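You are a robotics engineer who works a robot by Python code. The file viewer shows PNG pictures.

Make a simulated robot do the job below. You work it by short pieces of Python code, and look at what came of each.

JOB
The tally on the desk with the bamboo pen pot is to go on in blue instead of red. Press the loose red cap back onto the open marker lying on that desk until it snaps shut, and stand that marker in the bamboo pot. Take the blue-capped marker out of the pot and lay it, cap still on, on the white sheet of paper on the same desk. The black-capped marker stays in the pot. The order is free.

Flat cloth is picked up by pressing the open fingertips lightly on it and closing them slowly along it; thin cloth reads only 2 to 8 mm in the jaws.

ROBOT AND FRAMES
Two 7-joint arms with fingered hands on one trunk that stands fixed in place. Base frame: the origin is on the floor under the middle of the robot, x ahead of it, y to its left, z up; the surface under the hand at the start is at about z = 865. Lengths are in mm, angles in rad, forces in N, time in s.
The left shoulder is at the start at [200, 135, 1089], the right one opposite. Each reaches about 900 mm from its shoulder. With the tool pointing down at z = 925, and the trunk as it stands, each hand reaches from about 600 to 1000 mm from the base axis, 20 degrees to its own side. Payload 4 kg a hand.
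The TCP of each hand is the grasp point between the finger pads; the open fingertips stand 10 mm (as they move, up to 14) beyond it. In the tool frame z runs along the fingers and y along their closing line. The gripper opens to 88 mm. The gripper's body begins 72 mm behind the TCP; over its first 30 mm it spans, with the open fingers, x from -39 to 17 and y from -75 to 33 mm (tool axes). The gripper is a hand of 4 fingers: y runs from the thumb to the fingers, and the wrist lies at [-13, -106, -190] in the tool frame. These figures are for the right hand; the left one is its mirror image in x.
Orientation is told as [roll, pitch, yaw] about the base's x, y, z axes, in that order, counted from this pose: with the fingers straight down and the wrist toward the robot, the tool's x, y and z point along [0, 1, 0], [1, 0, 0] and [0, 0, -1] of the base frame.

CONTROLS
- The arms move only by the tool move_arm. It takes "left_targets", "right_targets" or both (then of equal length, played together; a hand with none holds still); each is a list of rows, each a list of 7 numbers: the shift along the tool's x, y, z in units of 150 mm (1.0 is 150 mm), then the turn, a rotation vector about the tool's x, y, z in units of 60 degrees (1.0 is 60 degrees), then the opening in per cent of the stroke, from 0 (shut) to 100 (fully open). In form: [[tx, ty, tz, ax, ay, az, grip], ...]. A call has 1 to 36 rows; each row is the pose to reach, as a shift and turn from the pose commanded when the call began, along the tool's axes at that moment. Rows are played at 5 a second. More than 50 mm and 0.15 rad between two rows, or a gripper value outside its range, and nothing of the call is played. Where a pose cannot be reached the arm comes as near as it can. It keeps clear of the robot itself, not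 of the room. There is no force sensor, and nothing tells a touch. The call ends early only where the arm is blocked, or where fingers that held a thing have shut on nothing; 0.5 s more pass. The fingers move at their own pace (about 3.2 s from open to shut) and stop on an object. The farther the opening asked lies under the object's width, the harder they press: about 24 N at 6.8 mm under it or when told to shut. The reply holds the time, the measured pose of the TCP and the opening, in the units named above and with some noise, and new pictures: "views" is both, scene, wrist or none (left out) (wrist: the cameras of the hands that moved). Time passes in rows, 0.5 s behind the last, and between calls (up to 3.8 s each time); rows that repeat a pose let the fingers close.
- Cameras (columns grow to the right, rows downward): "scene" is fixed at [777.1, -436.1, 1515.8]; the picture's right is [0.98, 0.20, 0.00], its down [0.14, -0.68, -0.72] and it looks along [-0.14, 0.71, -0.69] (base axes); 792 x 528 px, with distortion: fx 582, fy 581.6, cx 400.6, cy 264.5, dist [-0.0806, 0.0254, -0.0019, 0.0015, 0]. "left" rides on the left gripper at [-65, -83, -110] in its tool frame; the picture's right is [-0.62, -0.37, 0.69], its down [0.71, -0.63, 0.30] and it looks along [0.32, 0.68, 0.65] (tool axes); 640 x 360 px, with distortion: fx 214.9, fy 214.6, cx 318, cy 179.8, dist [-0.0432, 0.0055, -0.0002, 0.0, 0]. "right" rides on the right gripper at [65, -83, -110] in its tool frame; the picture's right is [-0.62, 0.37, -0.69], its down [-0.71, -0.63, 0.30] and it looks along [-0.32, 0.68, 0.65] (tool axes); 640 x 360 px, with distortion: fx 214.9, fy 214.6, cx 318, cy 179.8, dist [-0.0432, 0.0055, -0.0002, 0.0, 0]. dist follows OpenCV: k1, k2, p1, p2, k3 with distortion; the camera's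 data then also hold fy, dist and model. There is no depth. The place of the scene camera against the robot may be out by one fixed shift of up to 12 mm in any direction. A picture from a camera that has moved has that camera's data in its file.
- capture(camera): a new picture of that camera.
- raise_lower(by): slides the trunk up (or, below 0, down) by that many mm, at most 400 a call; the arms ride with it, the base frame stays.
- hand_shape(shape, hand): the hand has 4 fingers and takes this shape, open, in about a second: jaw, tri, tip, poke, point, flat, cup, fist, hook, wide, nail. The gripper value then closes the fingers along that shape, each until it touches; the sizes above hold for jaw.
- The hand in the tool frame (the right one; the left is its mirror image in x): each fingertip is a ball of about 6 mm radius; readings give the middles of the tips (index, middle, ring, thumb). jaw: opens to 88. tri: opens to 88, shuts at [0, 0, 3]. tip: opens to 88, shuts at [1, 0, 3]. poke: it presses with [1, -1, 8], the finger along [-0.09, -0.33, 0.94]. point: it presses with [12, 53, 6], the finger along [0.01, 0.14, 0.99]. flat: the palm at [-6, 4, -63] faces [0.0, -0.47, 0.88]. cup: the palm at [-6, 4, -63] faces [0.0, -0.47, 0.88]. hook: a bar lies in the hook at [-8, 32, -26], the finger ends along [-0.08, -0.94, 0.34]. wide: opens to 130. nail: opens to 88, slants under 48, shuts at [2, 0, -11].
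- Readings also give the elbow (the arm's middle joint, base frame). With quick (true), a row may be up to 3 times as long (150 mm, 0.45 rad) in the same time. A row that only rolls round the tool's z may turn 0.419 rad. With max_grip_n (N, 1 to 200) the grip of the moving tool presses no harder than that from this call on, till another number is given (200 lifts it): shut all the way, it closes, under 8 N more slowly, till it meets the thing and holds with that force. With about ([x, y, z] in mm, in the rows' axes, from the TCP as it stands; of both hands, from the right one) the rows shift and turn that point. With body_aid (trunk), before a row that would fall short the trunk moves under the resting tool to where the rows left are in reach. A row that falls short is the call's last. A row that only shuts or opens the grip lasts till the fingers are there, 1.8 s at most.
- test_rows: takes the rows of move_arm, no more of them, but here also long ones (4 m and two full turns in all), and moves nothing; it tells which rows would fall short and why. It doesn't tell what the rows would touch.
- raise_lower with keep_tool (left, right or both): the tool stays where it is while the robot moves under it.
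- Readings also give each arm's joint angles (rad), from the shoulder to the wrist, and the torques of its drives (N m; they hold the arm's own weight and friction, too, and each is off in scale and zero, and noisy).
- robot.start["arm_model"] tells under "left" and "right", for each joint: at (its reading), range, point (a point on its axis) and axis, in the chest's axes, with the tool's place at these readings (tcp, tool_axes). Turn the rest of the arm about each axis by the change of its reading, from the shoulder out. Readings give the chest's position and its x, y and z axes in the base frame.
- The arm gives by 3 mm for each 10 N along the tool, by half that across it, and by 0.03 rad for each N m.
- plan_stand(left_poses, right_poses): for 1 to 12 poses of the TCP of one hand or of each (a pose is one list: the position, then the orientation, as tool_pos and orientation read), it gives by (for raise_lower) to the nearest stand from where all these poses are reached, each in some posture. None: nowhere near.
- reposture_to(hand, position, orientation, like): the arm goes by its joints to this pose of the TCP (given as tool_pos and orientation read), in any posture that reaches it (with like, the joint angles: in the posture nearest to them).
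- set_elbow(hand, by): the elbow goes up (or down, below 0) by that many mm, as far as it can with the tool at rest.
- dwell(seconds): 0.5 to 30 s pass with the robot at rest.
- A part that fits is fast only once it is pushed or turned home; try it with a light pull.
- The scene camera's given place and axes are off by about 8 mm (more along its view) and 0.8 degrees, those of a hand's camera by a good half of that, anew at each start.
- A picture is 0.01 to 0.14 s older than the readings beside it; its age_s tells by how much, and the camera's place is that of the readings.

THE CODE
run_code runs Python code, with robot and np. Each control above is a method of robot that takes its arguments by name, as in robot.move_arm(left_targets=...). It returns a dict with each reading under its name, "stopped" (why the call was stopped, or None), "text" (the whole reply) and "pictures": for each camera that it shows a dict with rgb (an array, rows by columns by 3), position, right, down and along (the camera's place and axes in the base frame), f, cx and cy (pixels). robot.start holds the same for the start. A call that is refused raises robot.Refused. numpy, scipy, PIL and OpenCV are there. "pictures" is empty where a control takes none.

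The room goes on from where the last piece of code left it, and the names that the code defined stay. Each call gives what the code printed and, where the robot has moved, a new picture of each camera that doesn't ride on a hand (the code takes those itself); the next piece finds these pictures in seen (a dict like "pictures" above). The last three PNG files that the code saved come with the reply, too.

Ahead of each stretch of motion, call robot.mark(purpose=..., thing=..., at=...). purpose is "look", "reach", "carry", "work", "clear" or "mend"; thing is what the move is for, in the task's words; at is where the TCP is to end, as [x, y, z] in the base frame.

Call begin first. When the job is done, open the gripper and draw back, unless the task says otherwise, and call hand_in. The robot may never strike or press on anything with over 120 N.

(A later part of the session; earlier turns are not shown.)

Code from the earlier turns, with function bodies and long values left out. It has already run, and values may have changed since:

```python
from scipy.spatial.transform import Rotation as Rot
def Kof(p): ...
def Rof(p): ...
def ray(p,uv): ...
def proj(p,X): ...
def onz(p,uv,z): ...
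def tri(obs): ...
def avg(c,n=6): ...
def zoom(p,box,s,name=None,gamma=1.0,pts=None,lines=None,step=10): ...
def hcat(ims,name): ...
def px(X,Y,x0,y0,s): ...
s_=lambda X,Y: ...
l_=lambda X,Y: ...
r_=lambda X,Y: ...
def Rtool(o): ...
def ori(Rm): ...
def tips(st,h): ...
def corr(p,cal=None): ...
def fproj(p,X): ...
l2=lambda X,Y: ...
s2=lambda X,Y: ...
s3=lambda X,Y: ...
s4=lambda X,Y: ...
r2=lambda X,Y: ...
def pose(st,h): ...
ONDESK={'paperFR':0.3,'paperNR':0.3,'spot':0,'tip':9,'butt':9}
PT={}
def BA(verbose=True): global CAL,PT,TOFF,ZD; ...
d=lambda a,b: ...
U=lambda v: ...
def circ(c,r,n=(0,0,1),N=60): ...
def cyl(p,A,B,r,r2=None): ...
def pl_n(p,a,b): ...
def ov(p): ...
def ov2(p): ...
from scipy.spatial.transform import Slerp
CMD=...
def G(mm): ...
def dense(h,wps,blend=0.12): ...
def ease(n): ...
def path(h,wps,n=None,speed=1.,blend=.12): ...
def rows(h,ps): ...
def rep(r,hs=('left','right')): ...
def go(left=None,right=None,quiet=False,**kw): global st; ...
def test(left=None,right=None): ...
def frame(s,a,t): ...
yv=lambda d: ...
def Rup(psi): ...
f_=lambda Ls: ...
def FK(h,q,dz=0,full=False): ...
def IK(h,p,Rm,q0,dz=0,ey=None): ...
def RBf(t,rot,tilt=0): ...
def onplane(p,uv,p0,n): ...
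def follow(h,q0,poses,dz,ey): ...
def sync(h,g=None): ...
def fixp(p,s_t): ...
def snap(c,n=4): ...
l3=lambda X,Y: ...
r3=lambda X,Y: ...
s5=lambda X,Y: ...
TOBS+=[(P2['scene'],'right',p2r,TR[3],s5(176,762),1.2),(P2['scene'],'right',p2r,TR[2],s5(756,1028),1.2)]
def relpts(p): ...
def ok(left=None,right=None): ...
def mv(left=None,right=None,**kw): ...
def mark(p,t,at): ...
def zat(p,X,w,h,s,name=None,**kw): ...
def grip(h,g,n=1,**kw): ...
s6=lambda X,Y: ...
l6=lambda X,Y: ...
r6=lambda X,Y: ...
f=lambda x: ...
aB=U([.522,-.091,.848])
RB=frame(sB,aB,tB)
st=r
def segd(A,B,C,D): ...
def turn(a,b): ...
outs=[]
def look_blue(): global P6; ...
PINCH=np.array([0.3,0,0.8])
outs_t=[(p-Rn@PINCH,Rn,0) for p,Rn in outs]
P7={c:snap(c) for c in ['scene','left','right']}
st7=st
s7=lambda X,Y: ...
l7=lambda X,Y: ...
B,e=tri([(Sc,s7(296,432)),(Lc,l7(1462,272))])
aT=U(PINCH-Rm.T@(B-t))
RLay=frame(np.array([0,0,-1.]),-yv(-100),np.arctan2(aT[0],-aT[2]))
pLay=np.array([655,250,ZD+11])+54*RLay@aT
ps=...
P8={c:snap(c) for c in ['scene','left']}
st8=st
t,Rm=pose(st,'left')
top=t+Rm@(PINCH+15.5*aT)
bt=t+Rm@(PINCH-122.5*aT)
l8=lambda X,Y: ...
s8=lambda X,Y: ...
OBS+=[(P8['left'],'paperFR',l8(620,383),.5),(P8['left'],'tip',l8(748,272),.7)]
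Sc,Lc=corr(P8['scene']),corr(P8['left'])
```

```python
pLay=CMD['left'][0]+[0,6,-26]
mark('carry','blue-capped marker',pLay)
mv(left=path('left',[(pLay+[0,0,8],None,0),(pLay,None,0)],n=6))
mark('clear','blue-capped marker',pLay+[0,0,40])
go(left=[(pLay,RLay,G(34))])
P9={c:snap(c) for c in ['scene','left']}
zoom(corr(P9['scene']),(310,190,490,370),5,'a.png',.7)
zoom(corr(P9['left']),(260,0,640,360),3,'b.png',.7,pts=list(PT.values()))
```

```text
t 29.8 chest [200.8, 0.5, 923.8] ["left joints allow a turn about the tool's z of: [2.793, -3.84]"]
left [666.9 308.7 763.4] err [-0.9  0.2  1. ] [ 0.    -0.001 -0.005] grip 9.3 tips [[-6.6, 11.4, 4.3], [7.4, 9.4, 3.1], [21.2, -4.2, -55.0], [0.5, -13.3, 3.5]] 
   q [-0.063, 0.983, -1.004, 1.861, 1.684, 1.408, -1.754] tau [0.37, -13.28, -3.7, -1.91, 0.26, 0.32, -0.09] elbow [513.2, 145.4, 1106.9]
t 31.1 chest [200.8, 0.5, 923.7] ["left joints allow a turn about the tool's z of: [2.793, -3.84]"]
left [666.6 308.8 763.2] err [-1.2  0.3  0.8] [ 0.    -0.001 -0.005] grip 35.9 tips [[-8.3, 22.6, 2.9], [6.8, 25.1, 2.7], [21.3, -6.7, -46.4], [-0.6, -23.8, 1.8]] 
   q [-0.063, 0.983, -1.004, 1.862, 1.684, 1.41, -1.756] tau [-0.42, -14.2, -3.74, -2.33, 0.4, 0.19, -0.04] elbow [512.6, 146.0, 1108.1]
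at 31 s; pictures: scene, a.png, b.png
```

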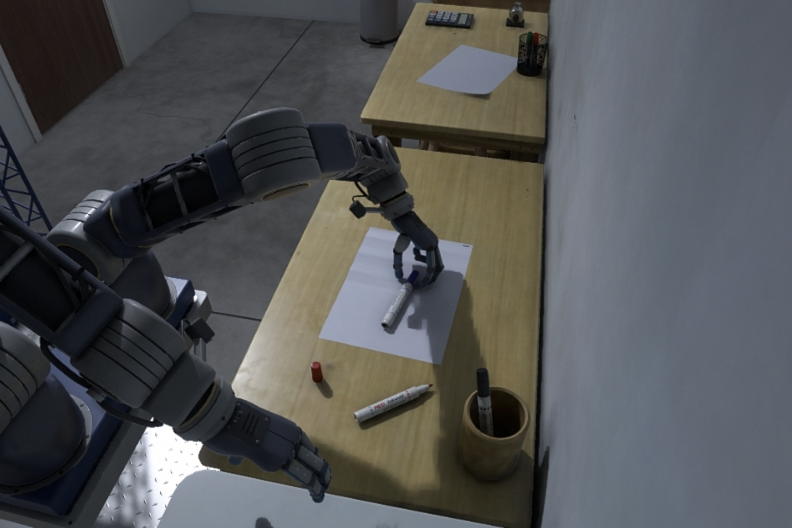

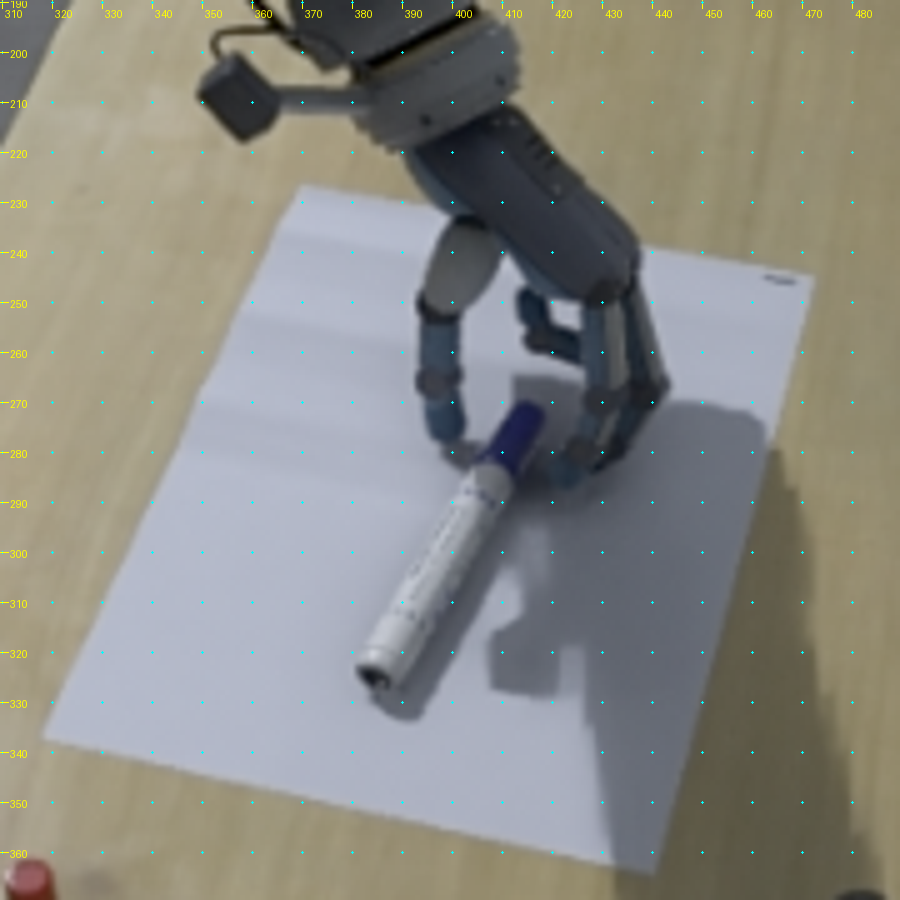

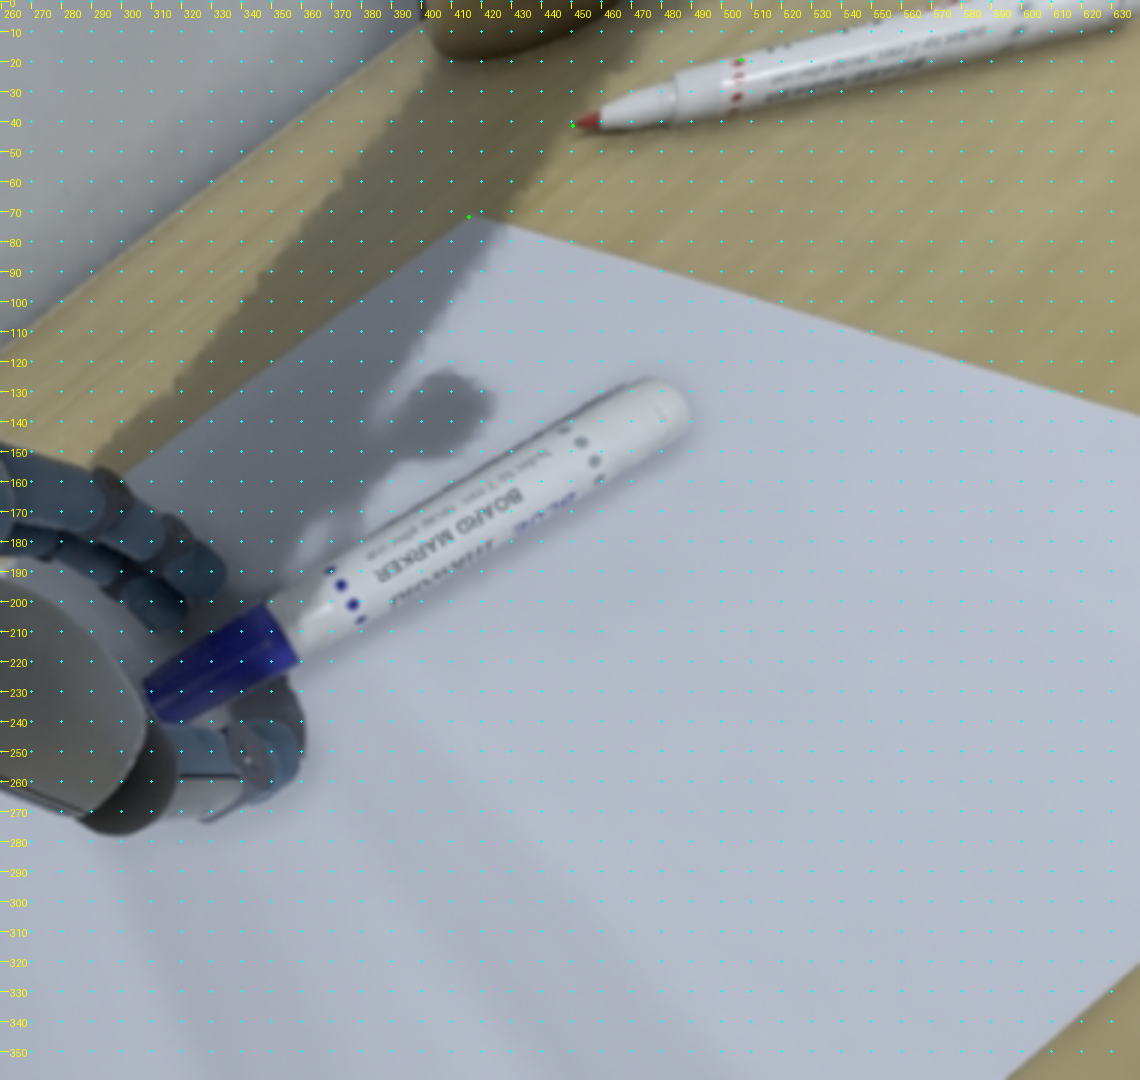

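```python
def Rside(hyaw,t):
    h=yv(hyaw);up=np.array([0,0,1.]);t=np.radians(t)
    z=-h*np.sin(t)-up*np.cos(t);x=-up*np.sin(t)+h*np.cos(t);return np.array([x,np.cross(z,x),z]).T
Rcap=Rside(62,62)
pW=np.array([650,335,840.]);RW=Slerp([0,1],Rot.from_matrix([RLay,Rcap]))(.4).as_matrix()
mark('clear','blue-capped marker',pW)
mv(left=path('left',[(pLay+[0,4,32],None,G(36)),(pW,RW,G(36))],n=7))
m=U((PT['tip']-PT['butt'])*[1,1,0]);RM=Rtool([0,0,np.arctan2(m[1],m[0])-np.pi/2]);pM=PT['butt']+74*m;pM[2]=ZD+10.3
DZ=st['chest position'][2]-1088.9
q0=np.array(st['right_joint angles'])
for ey in [-170,-110,-50]:
    qT,e,el=IK('right',pM+[0,0,75],RM,[0.04,0.8,0.9,1.7,1.85,-1.4,-0.9],DZ,ey);print(qT,e,el)
    print(np.array([FK('right',q0+(qT-q0)*u,DZ)[0] for u in np.linspace(0,1,9)]).round().tolist())
    follow('right',qT,[(pM,RM),(pM+[0,0,60],RM),(np.array([690,80,860.]),Rup(75)),(np.array([690,80,824.]),Rup(75))],DZ,[ey,ey,-150,-150])
follow('left',st['left_joint angles'],[(PT['captop']+[0,0,30],Rcap),(PT['captop']-[0,0,13],Rcap),(np.array([690,80,910.]),Rside(75,62))],DZ,[220,220,220])
```

```text
t 32.9 chest [200.4, 0.8, 925.2] ["left joints allow a turn about the tool's z of: [1.396, -2.793]"]
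left [650.1 333.9 839.4] err [ 0.1 -1.1 -0.6] [-0.001 -0.001 -0.002] grip 36.0 tips [[-7.8, 23.5, 2.1], [7.1, 23.6, 2.5], [21.3, -6.7, -46.4], [1.4, -24.7, 2.2]] 
   q [0.152, 0.939, -0.946, 1.6, 1.44, 1.724, -1.522] tau [0.23, -15.91, -3.68, -2.75, 0.45, 0.42, -0.08] elbow [499.0, 210.0, 1122.6]
[ 0.222  1.073  1.345  1.707  1.561 -1.734 -0.856] 2.301176276539562e-06 [ 521.14  -170.    1090.435]
[[601.0, -160.0, 921.0], [671.0, -109.0, 917.0], [723.0, -57.0, 912.0], [758.0, -12.0, 905.0], [777.0, 21.0, 895.0], [779.0, 41.0, 880.0], [765.0, 52.0, 861.0], [735.0, 55.0, 844.0], [694.0, 55.0, 834.0]]
   right [ 0.21  1.22  1.29  1.75  1.43 -1.71 -0.76] el [ 543. -170. 1039.] wr [618. 130. 949.] max [1.75 1.55 1.73 0.85] 0.0
   right [ 0.22  1.1   1.33  1.72  1.54 -1.73 -0.83] el [ 526. -170. 1081.] wr [ 618.  130. 1009.] max [1.75 1.54 1.73 0.83] 0.0
   right [ 0.09  0.79  0.3   2.28 -0.54 -1.38  1.44] el [ 480. -150. 1155.] wr [539. -76. 847.] max [2.34 1.64 1.44 1.44] 0.0
   right [ 0.09  0.9   0.29  2.25 -0.56 -1.44  1.39] el [ 504. -150. 1123.] wr [539. -76. 811.] max [2.28 0.56 1.44 1.43] 0.0
[ 0.012  0.747  0.849  1.707  1.882 -1.332 -0.916] 2.5650234101169935e-06 [ 463.688 -110.    1173.399]
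[[601.0, -160.0, 921.0], [664.0, -120.0, 931.0], [714.0, -82.0, 938.0], [750.0, -50.0, 939.0], [772.0, -24.0, 932.0], [778.0, -4.0, 915.0], [767.0, 14.0, 889.0], [739.0, 33.0, 860.0], [694.0, 55.0, 834.0]]
   right [ 0.01  0.91  0.85  1.75  1.73 -1.32 -0.77] el [ 500. -110. 1128.] wr [618. 130. 949.] max [1.75 1.87 1.33 0.9 ] 0.0
   right [ 0.01  0.78  0.85  1.72  1.85 -1.33 -0.88] el [ 471. -110. 1166.] wr [ 618.  130. 1009.] max [1.75 1.85 1.33 0.88] 0.0
   right [ 0.09  0.79  0.3   2.28 -0.54 -1.38  1.44] el [ 480. -150. 1155.] wr [539. -76. 847.] max [2.34 1.85 1.38 1.44] 0.0
   right [ 0.09  0.9   0.29  2.25 -0.56 -1.44  1.39] el [ 504. -150. 1123.] wr [539. -76. 811.] max [2.28 0.56 1.44 1.43] 0.0
[-0.315  0.606  0.346  1.707  2.141 -1.082 -1.042] 2.69944395576923e-07 [ 419.019  -50.    1201.997]
[[601.0, -160.0, 921.0], [660.0, -125.0, 936.0], [707.0, -95.0, 947.0], [743.0, -69.0, 952.0], [765.0, -47.0, 947.0], [772.0, -26.0, 930.0], [763.0, -4.0, 902.0], [737.0, 23.0, 868.0], [694.0, 55.0, 834.0]]
   right [-0.26  0.76  0.43  1.75  1.96 -1.05 -0.85] el [ 460.  -50. 1164.] wr [618. 130. 949.] max [1.75 2.13 1.08 1.03] 0.0
   right [-0.3   0.63  0.36  1.72  2.11 -1.07 -1.  ] el [ 427.  -50. 1196.] wr [ 618.  130. 1009.] max [1.75 2.11 1.07 1.  ] 0.0
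   right [ 0.09  0.79  0.3   2.28 -0.54 -1.38  1.44] el [ 480. -150. 1155.] wr [539. -76. 847.] max [2.34 2.08 1.38 1.44] 0.0
   right [ 0.09  0.9   0.29  2.25 -0.56 -1.44  1.39] el [ 504. -150. 1123.] wr [539. -76. 811.] max [2.28 0.56 1.44 1.43] 0.0
   left [ 0.34  0.65 -0.04  2.21  1.32  1.27 -1.59] el [ 433.  220. 1190.] wr [547. 272. 894.] max [2.21 1.38 1.66 1.59] 0.0
   left [ 0.3   0.77 -0.09  2.19  1.37  1.28 -1.7 ] el [ 466.  220. 1158.] wr [547. 272. 851.] max [2.21 1.37 1.28 1.7 ] 0.0
   left [ 0.41  0.56  0.12  1.89  1.38  1.14 -1.13] el [ 407.  220. 1211.] wr [633. 275. 988.] max [2.17 1.39 1.27 1.66] 0.0
at 33 s; pictures: scene
```

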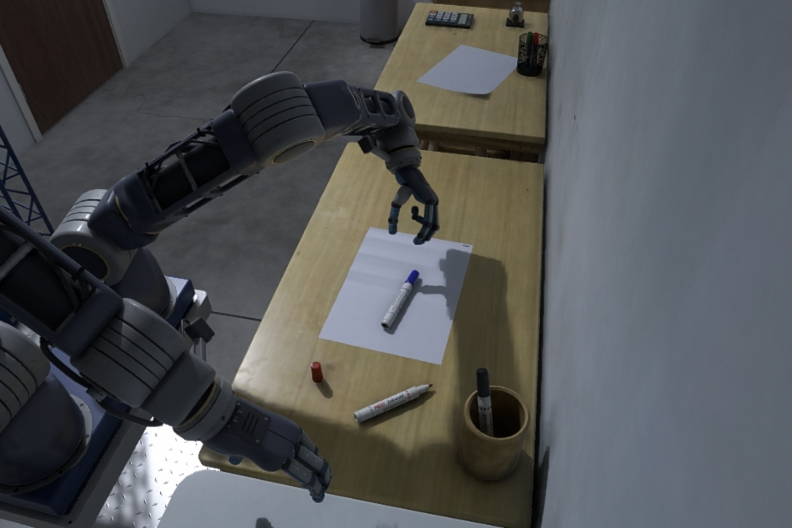

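```python
def sim(h,ps,q0=None,show=True):
    q=np.array(st[h+'_joint angles'] if q0 is None else q0);dz=st['chest position'][2]-1088.9;pp,RR=FK(h,q,dz)
    for p,Rm,g in ps:
        sl=Slerp([0,1],Rot.from_matrix([RR,Rm]));n=int(max(np.linalg.norm(p-pp)/8,Rot.from_matrix(RR.T@Rm).magnitude()/.03))+1
        for u in np.linspace(0,1,n+1)[1:]: q,e,el=IK(h,pp+(p-pp)*u,sl(u).as_matrix(),q,dz)
        pp,RR=p,Rm
        if show: print(p.round(),q.round(2),el.round())
    return q
pA=np.array([690,80,ZD+74]);RA=Rup(75)
rest=[(pM,RM,40),(pM+[0,0,50],RM,40),(pA+[0,0,40],RA,40),(pA,RA,40)]
psA=path('right',[(pM+[0,0,60],RM,G(38))],speed=.8)
sim('right',psA+rest);test(right=psA+rest)
psB=path('right',[(np.array([645,-105,895.]),Rtool([0,-.25,0]),G(70)),(pM+[0,0,60],RM,G(38))],speed=.8)
sim('right',psB+rest);test(right=psB+rest)
```

```text
[ 604. -158.  918.] [ 0.07 -0.01 -0.04  2.29  0.26  0.24 -0.33] [ 233. -138. 1287.]
[ 609. -146.  912.] [ 0.05  0.01 -0.    2.29 -0.02  0.21  0.03] [ 239. -137. 1286.]
[ 618. -126.  903.] [-0.05  0.04 -0.01  2.28 -0.54  0.22  0.68] [ 253. -132. 1284.]
[ 628. -102.  892.] [-0.2   0.1  -0.06  2.25 -0.9   0.29  1.2 ] [ 272. -122. 1281.]
[638. -78. 881.] [-0.3   0.16 -0.07  2.21 -1.02  0.39  1.48] [ 292. -109. 1275.]
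[648. -54. 869.] [-0.37  0.24 -0.06  2.15 -1.05  0.49  1.65] [ 313.  -93. 1267.]
[658. -30. 858.] [-0.43  0.31 -0.05  2.08 -1.02  0.58  1.77] [ 334.  -75. 1257.]
[668.  -6. 847.] [-0.48  0.39 -0.04  1.99 -0.98  0.68  1.86] [ 354.  -56. 1244.]
[679.  19. 836.] [-0.53  0.48 -0.03  1.89 -0.92  0.78  1.93] [ 372.  -36. 1229.]
[687.  39. 827.] [-0.56  0.55 -0.02  1.8  -0.87  0.86  1.98] [ 387.  -19. 1214.]
[692.  51. 821.] [-0.57  0.59 -0.02  1.74 -0.84  0.91  2.  ] [ 396.  -10. 1204.]
[694.  55. 819.] [-0.58  0.61 -0.02  1.72 -0.83  0.93  2.01] [ 398.   -6. 1201.]
[694.  55. 759.] [-0.6   0.71 -0.05  1.75 -0.89  0.83  2.13] [ 419.   13. 1174.]
[694.  55. 809.] [-0.58  0.62 -0.02  1.73 -0.84  0.91  2.03] [ 402.   -3. 1197.]
[690.  80. 863.] [ 0.34  0.86  0.59  2.29 -3.7   1.26  4.39] [ 485. -213. 1136.]
[690.  80. 823.] [ 0.31  0.98  0.54  2.25 -3.74  1.32  4.34] [ 508. -214. 1099.]
every row is in reach
right fingertips at the last pose, as now bent (base frame): [[737.0, 70.0, 828.0], [738.0, 71.0, 814.0], [738.0, 68.0, 800.0], [641.0, 95.0, 822.0]]
[ 605. -158.  918.] [ 0.06 -0.01 -0.06  2.29  0.35  0.22 -0.44] [ 232. -139. 1287.]
[ 614. -146.  913.] [ 0.04  0.   -0.04  2.32  0.47  0.12 -0.52] [ 238. -138. 1286.]
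[ 629. -126.  904.] [ 1.09  0.08  1.11  2.35  0.99 -0.08 -1.02] [ 251. -159. 1284.]
[ 642. -104.  894.] [ 0.99  0.19  1.16  2.37  1.   -0.32 -0.97] [ 275. -187. 1276.]
[651. -84. 885.] [ 0.82  0.27  1.11  2.35  1.13 -0.49 -1.  ] [ 302. -195. 1268.]
[657. -65. 876.] [ 0.67  0.34  1.07  2.3   1.3  -0.65 -1.05] [ 329. -195. 1259.]
[663. -47. 867.] [ 0.55  0.42  1.04  2.24  1.42 -0.8  -1.05] [ 357. -192. 1247.]
[668. -29. 859.] [ 0.43  0.49  1.02  2.16  1.51 -0.93 -1.03] [ 384. -185. 1234.]
[674. -10. 850.] [ 0.33  0.57  0.99  2.08  1.59 -1.05 -0.99] [ 410. -174. 1219.]
[680.   8. 841.] [ 0.24  0.64  0.96  1.99  1.66 -1.15 -0.96] [ 432. -160. 1203.]
[685.  27. 832.] [ 0.16  0.7   0.94  1.88  1.73 -1.24 -0.92] [ 452. -144. 1186.]
[690.  42. 825.] [ 0.09  0.76  0.92  1.79  1.78 -1.31 -0.9 ] [ 467. -129. 1171.]
[693.  52. 821.] [ 0.06  0.79  0.91  1.74  1.81 -1.35 -0.88] [ 474. -121. 1162.]
[694.  55. 819.] [ 0.04  0.8   0.91  1.72  1.82 -1.36 -0.87] [ 477. -118. 1159.]
[694.  55. 759.] [ 0.01  0.9   0.84  1.75  1.73 -1.31 -0.77] [ 499. -109. 1129.]
[694.  55. 809.] [ 0.04  0.82  0.9   1.73  1.81 -1.35 -0.86] [ 481. -116. 1155.]
[690.  80. 863.] [ 0.83  1.5   1.27  2.29 -0.4  -0.84  0.37] [ 469. -377.  941.]
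[690.  80. 823.] [ 0.83  1.6   1.2   2.25 -0.51 -0.83  0.36] [ 469. -376.  903.]
every row is in reach
right fingertips at the last pose, as now bent (base frame): [[737.0, 70.0, 828.0], [738.0, 71.0, 814.0], [738.0, 68.0, 800.0], [641.0, 95.0, 822.0]]
at 33 s; pictures: scene
```

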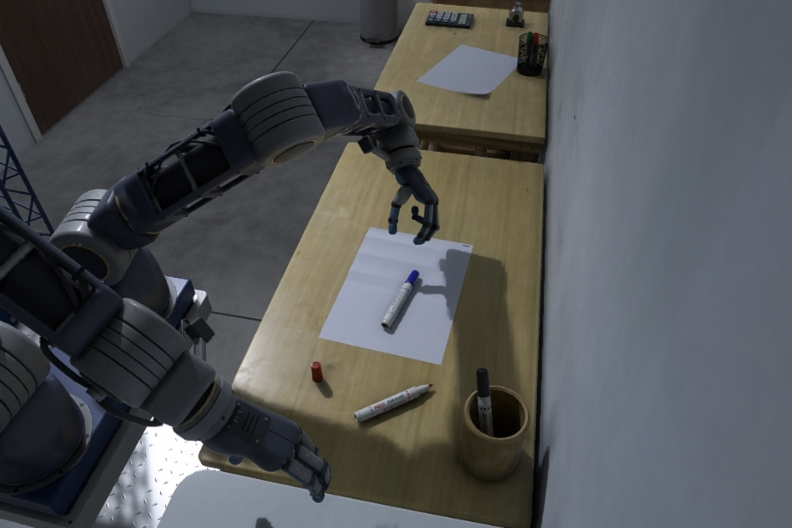

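```python
print(sim('left',ps,st7['left_joint angles'],False),st8['left_joint angles'])
psB=path('right',[(np.array([645,-105,898.]),Rtool([0,-.3,0]),G(70)),(pM+[0,0,45],RM,G(36))],speed=.8)
ok(right=psB+rest[:2])
mark('reach','open red marker',pM)
mv(right=psB)
P10={c:snap(c) for c in ['scene','left','right']};st10=st;tp=tips(st,'right')
pp=np.r_[tp,[PT[k] for k in ['tip','butt','captop','paperFR','paperNR','spot','dot1','dot2']]]
zoom(corr(P10['scene']),(290,290,490,440),6,'a.png',.7,pts=pp)
zoom(corr(P10['right']),(100,60,460,360),4,'b.png',.7,pts=pp)
zoom(corr(P10['left']),(260,0,640,300),4,'c.png',.7,pts=pp)
```

```text
[-0.094  0.931 -1.028  1.872  1.646  1.402 -1.711] [-0.093, 0.925, -1.03, 1.871, 1.639, 1.405, -1.712]
t 39.0 chest [200.9, 0.3, 923.1] ["right joints allow a turn about the tool's z of: [4.712, -1.92]"]
right [692.3  54.8 803.6] err [-1.5  0.2 -0.5] [-0.003 -0.005  0.002] grip 34.8 tips [[5.1, 24.5, 3.3], [-9.0, 24.6, 3.1], [-23.5, 24.9, 0.5], [-0.9, -24.3, 2.2]] 
   q [0.038, 0.824, 0.901, 1.738, 1.794, -1.358, -0.838] tau [0.46, -17.0, 4.05, -4.02, -0.36, -0.29, 0.06] elbow [480.8, -117.9, 1150.1]
at 39 s; pictures: scene, a.png, b.png, c.png
```

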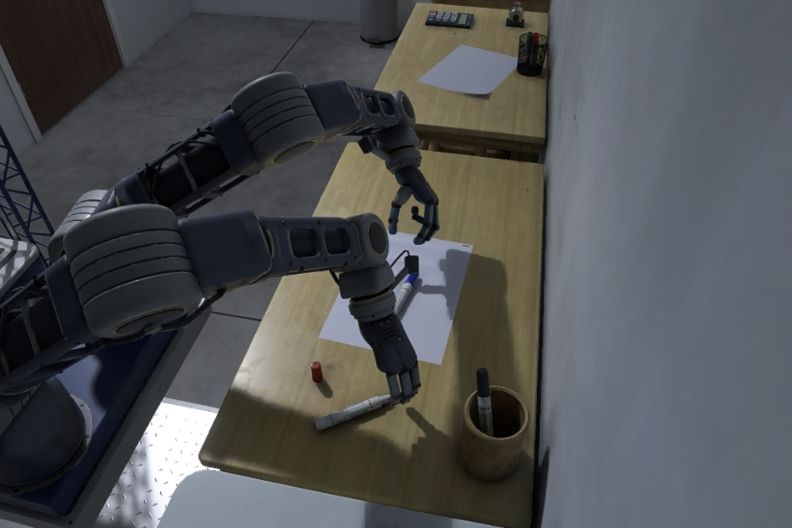

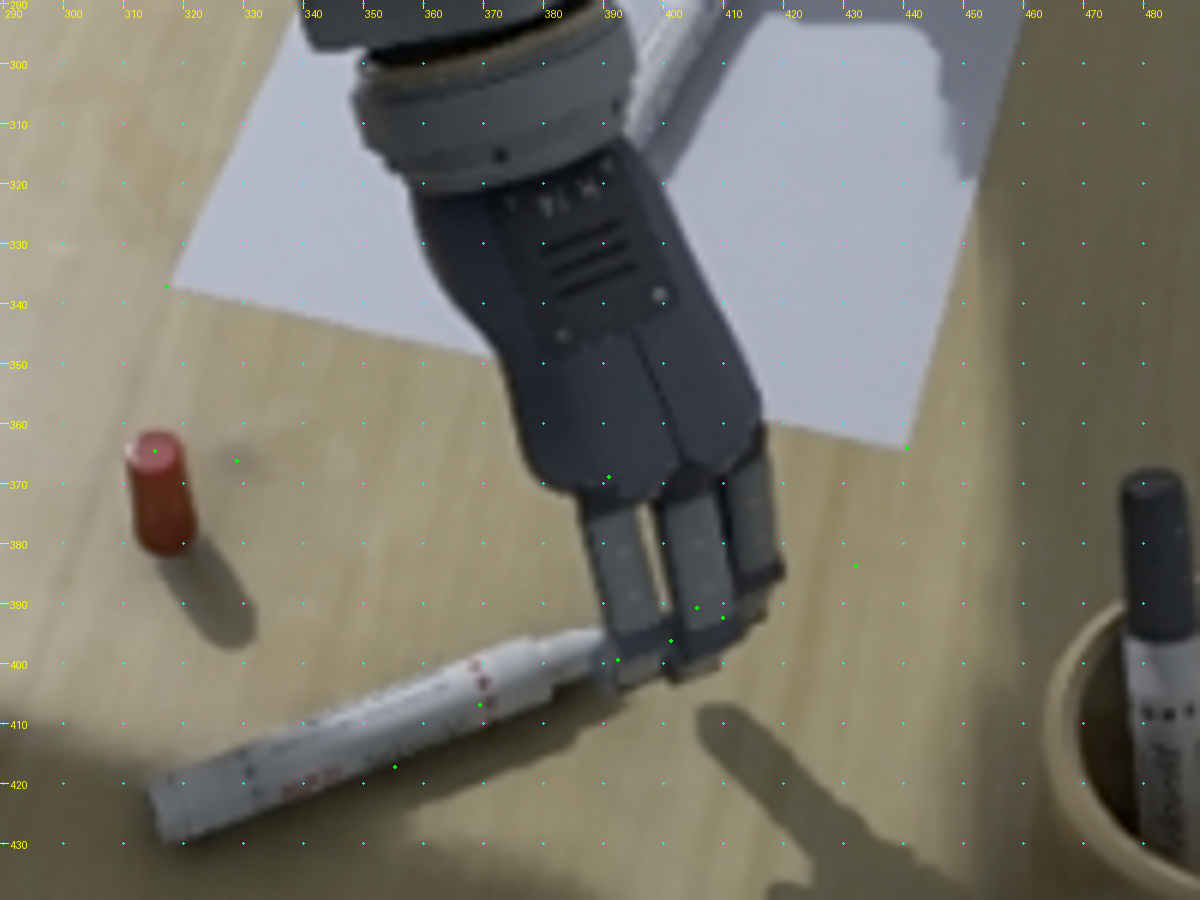

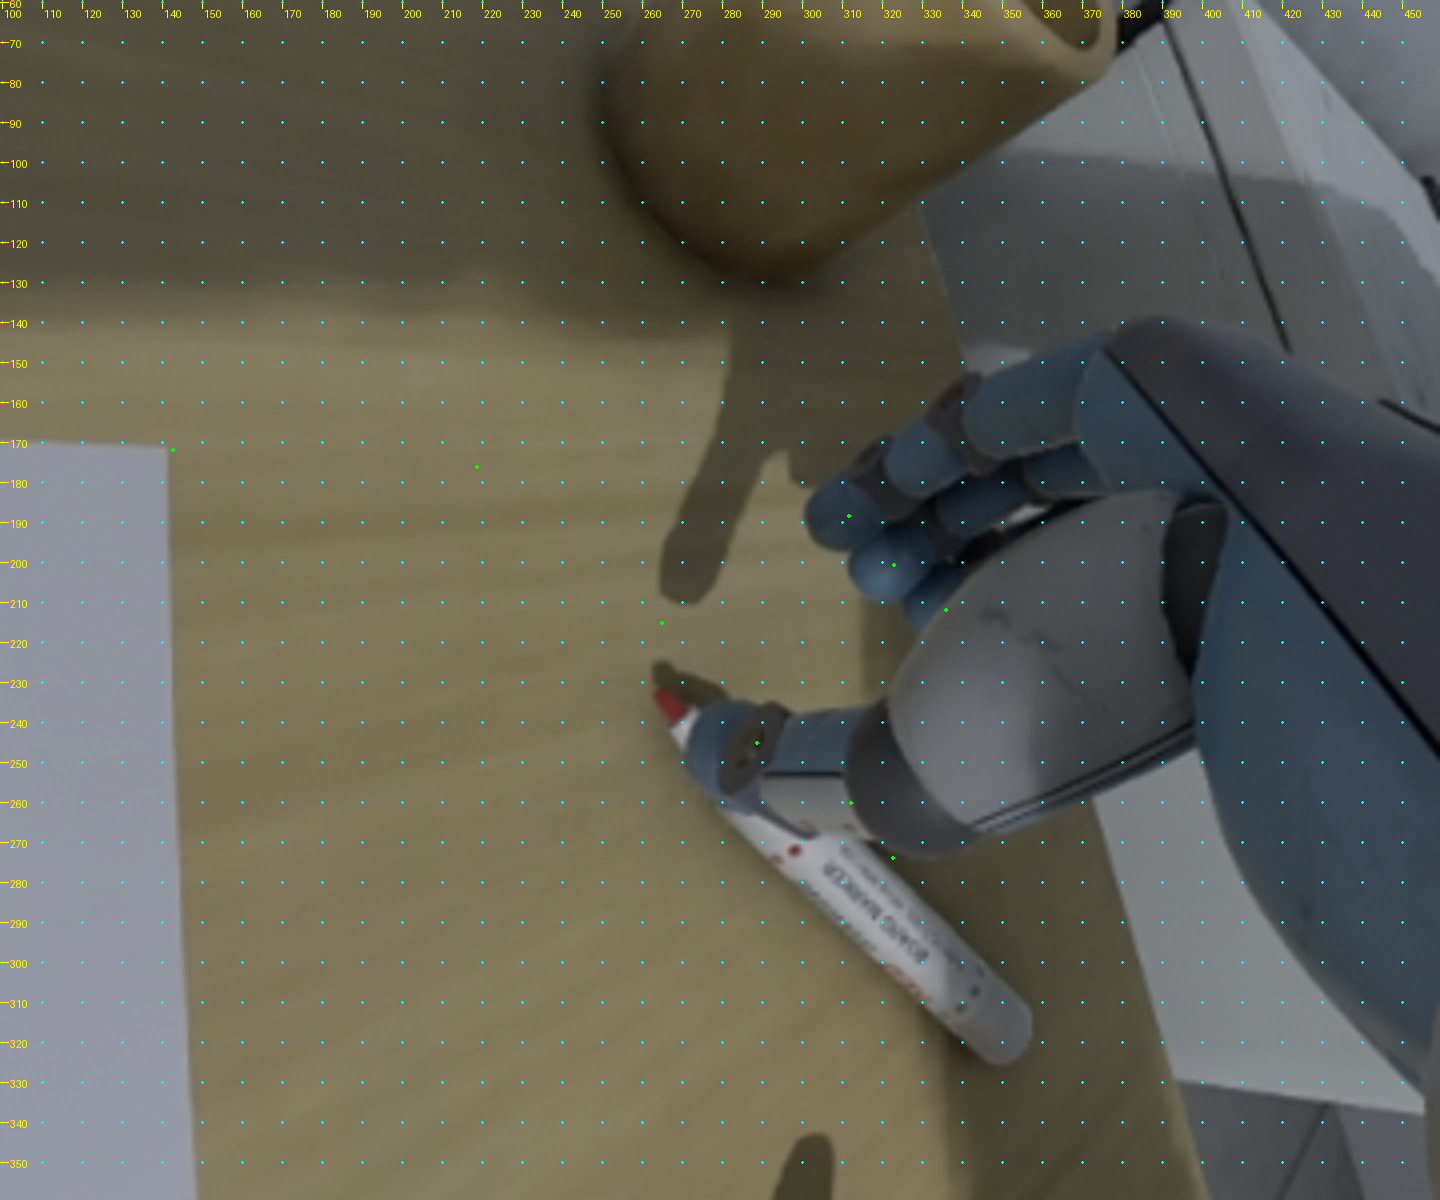

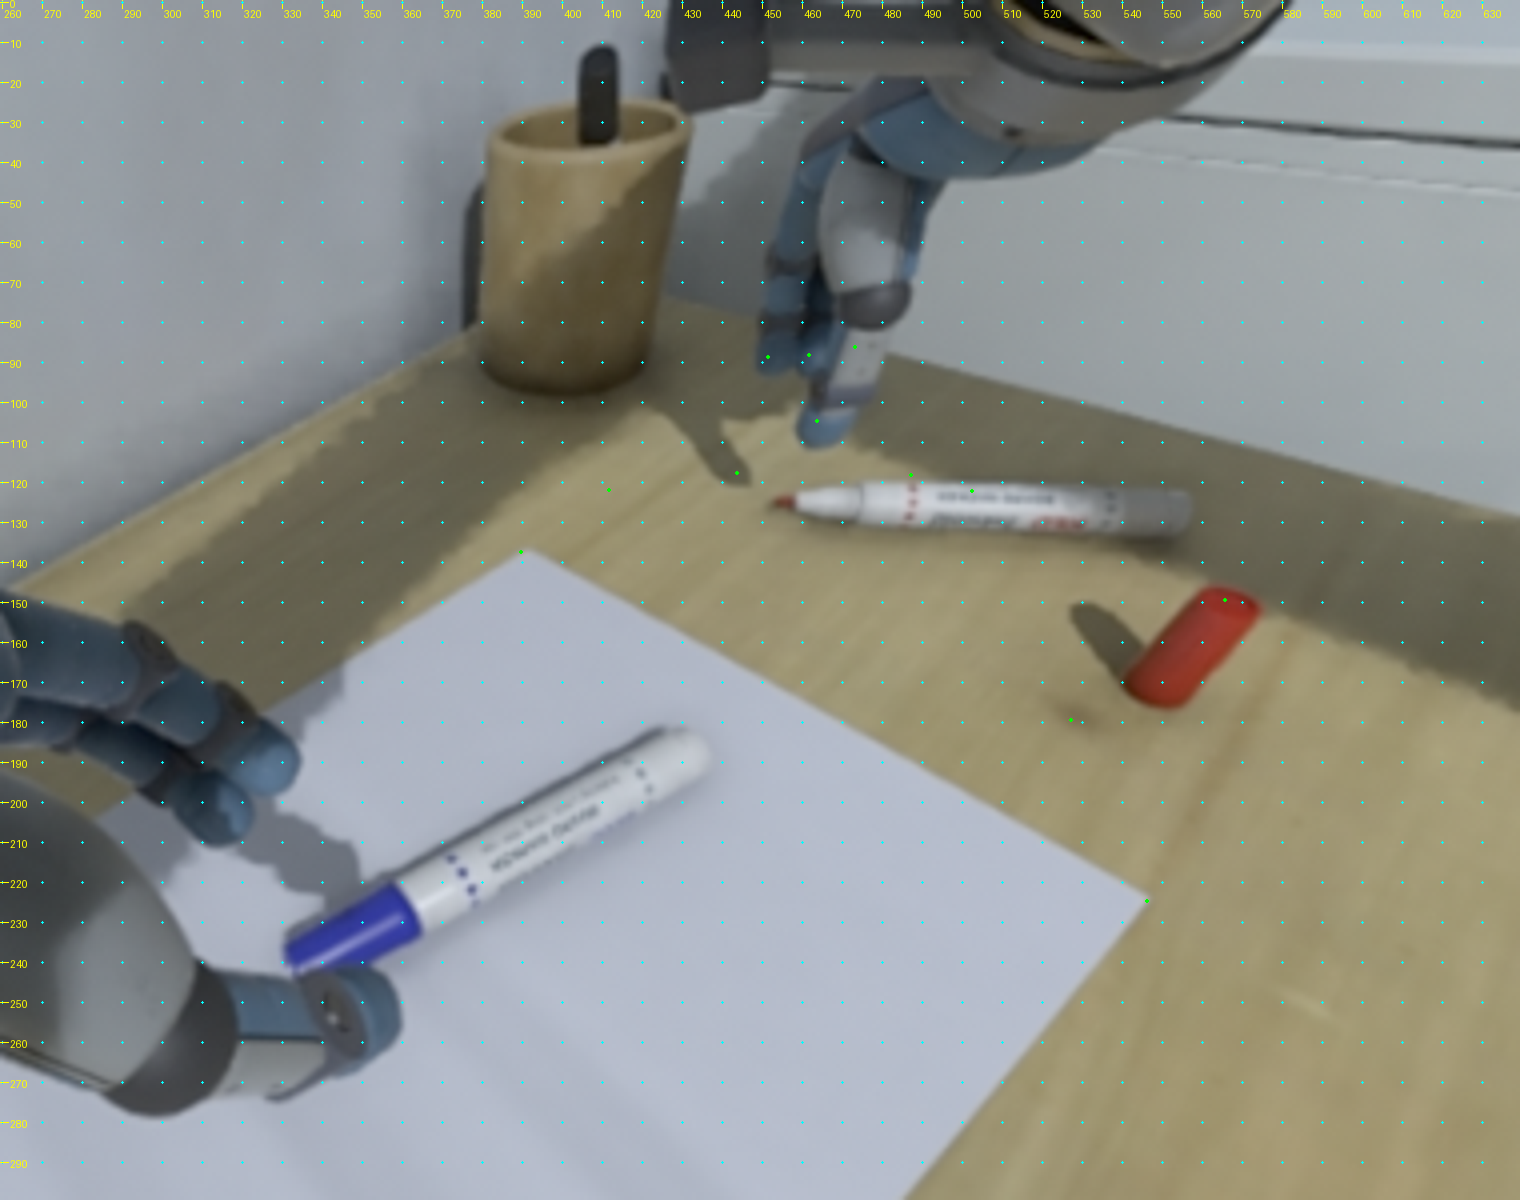

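```python
sa=lambda X,Y:px(X,Y,290,290,6);ra=lambda X,Y:px(X,Y,100,60,4);la=lambda X,Y:px(X,Y,260,0,4)
S_,L_,R_=P10['scene'],P10['left'],P10['right']
OBS+=[(R_,'paperFR',ra(167,446),.5),(L_,'paperFR',la(526,547),.5),(L_,'paperNR',la(1151,899),.5),(L_,'captop',la(1230,600),.7),(L_,'spot',la(1076,715),1.2),
(R_,'tip2',ra(658,691),.7),(L_,'tip2',la(773,502),.7),(S_,'butt2',sa(160,813),.8),(R_,'butt2',ra(1003,1031),1.2),(L_,'butt2',la(1173,513),1.2)]
p10=pose(st10,'right');ft=np.array(st10['right_fingertips'])
TOBS+=[(R_,'right',p10,ft[0],ra(840,515),1.),(R_,'right',p10,ft[1],ra(883,569),1.),(L_,'right',p10,ft[3],la(822,424),1.)]
ONDESK.update(tip2=8.4,butt2=8.4)
BA()
print(np.linalg.norm(PT['tip2']-PT['butt2']))
s1=snap('scene');print(np.abs(s1['rgb']/s1['rgb'].mean()-S_['rgb']/S_['rgb'].mean())[380:440,300:400].max())
m=U((PT['tip2']-PT['butt2'])*[1,1,0]);print(m)
ov2=lambda p:cyl(corr(p),PT['butt2'],PT['butt2']+103*m,8.4)+cyl(corr(p),PT['captop'],[*PT['captop'][:2],ZD],7.2,8)
zoom(corr(s1),(300,350,440,440),8,'a.png',.7,lines=ov2(s1));zoom(corr(R_),(240,210,380,340),6,'b.png',.7,lines=ov2(R_)[:4]);zoom(corr(L_),(440,100,590,190),7,'c.png',.7,lines=ov2(L_))
```

```text
left paperFR [-0.191 -1.128]
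scene left [ -0. -50.   1.] [ 1.888 -0.359]
left left [-1.5 24.9  3.2] [1.48  1.616]
scene left [-1.5 24.9  3.2] [-1.98  -0.194]
scene right [  0. -50.   1.] [ 1.441 -0.097]
cost 28.09074842795944 ZD 750.0888434430399 0.6739571007916161 toff [ 0.043 -0.333 -0.619]
scene [10.331 -3.605  7.399  5.094 -6.134  3.096] [2.402 2.414 1.699 2.833 2.793 2.161]
left [-3.175 -1.218 -2.12   0.493  0.733  5.271] [0.691 0.643 1.241 2.726 1.884 2.116]
right [ 4.684  2.272 -1.521 -0.155 -2.404  5.95 ] [0.668 0.917 0.944 2.611 1.532 1.817]
b2bot [861.  -12.1 861.4] [1.1 0.8 1.1]
b2top [878.4 -15.4 890.6] [1.  0.8 0.9]
blacktop [807.1  27.1 901.8] [1.  0.7 0.7]
bluetop [823.1  34.2 901.7] [1.  0.7 0.8]
butt [636.3   8.5 758.6] [0.8 0.7 0.8]
butt2 [583.1 -15.9 758.5] [1.  1.2 0.8]
captop [559.3  69.  786.6] [0.8 0.8 0.8]
dot1 [701.   62.5 768.2] [1.9 1.8 3.1]
dot2 [653.8  24.5 767.5] [1.7 1.6 3.7]
k2top [792.7   3.8 898.4] [0.9 0.8 0.7]
paperFL [762.6 432.5 751. ] [1.5 2.4 2.9]
paperFR [745.1 135.2 750.4] [0.7 0.6 0.7]
paperNL [551.8 444.4 750. ] [1.5 2.4 3.2]
paperNR [534.8 148.3 750.5] [0.8 0.9 0.7]
spot [570.6  95.  750.3] [1.  1.2 0.8]
staple [749.5 427.4 750. ] [1.5 2.3 2.8]
tip [738.4  90.  758. ] [0.8 0.7 0.8]
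tip2 [687.6  60.2 758.4] [0.8 1.  0.8]
129.26097015052576
0.031197195200653227
[ 0.809  0.588 -0.   ]
at 39 s; pictures: a.png, b.png, c.png
```

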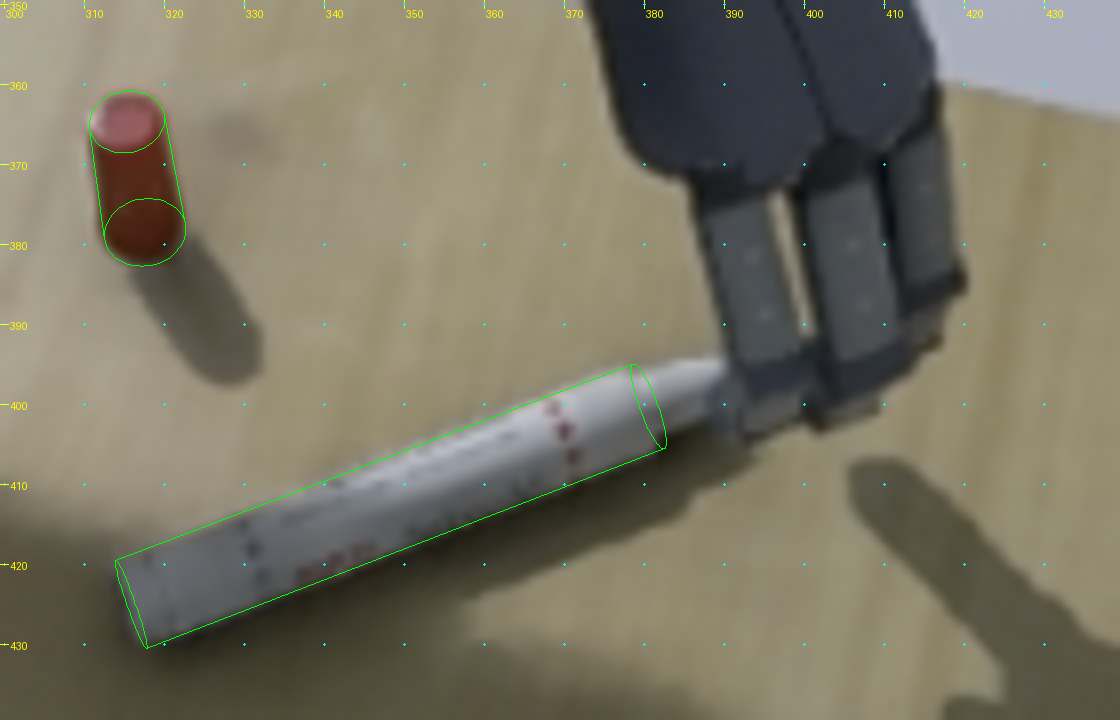

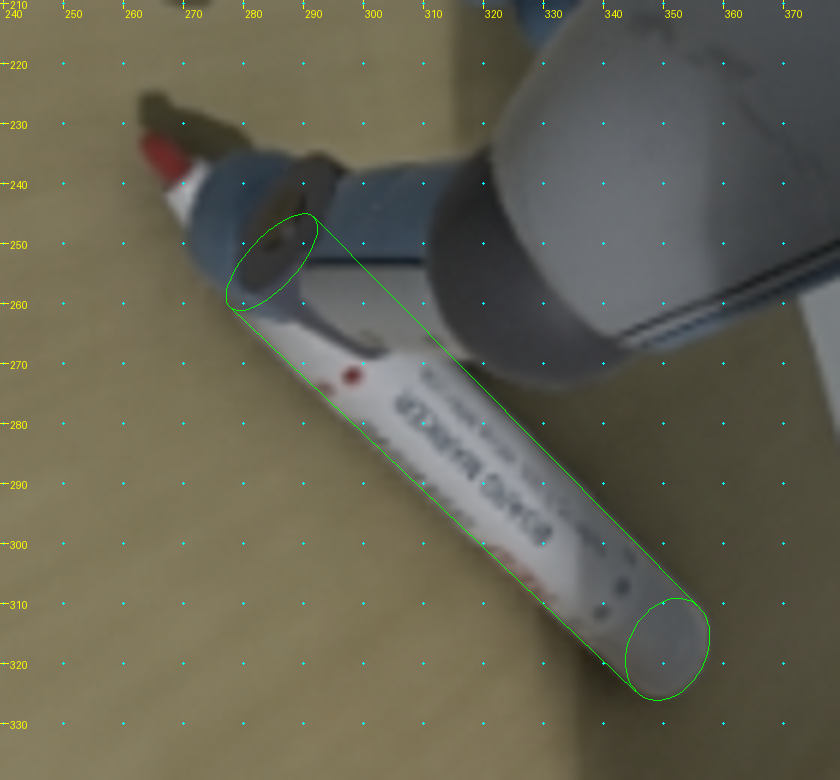

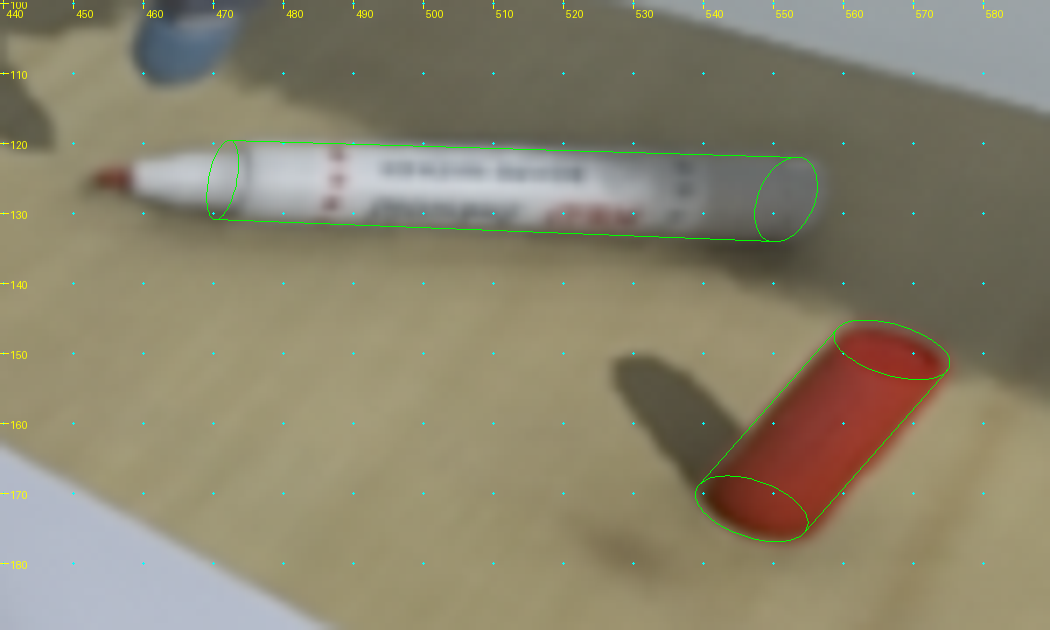

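```python
RM=Rtool([0,0,np.arctan2(m[1],m[0])-np.pi/2]);pM=PT['butt2']+74*m;pM[2]=ZD+10.5
mark('reach','open red marker',pM)
mv(right=path('right',[(pM+[0,0,26],RM,G(34)),(pM,RM,G(32))],n=8))
P11={c:snap(c) for c in ['scene','left','right']};tp=tips(st,'right')
ov2=lambda p:cyl(corr(p),PT['butt2'],PT['butt2']+103*m,8.4)
zat(P11['scene'],pM,130,90,7,'a.png',lines=ov2(P11['scene']),pts=tp);zat(P11['right'],pM,200,150,5,'b.png',lines=ov2(P11['right']),pts=tp);zat(P11['left'],pM,150,90,7,'c.png',lines=ov2(P11['left']),pts=tp)
```

```text
t 41.0 chest [201.9, 0.5, 924.9] ["right joints allow a turn about the tool's z of: [4.712, -5.236]"]
right [643.3  29.  760. ] err [ 0.4  1.3 -0.6] [-0.003 -0.004 -0.   ] grip 31.5 tips [[5.8, 21.6, 3.0], [-8.9, 22.9, 2.6], [-22.7, 23.7, -0.3], [-0.2, -21.8, 2.1]] 
   q [0.072, 0.817, 0.883, 1.962, 1.749, -1.302, -0.611] tau [0.44, -15.99, 3.87, -3.16, -0.34, -0.27, 0.06] elbow [478.6, -128.5, 1155.0]
at 41 s; pictures: scene, a.png, b.png, c.png
```

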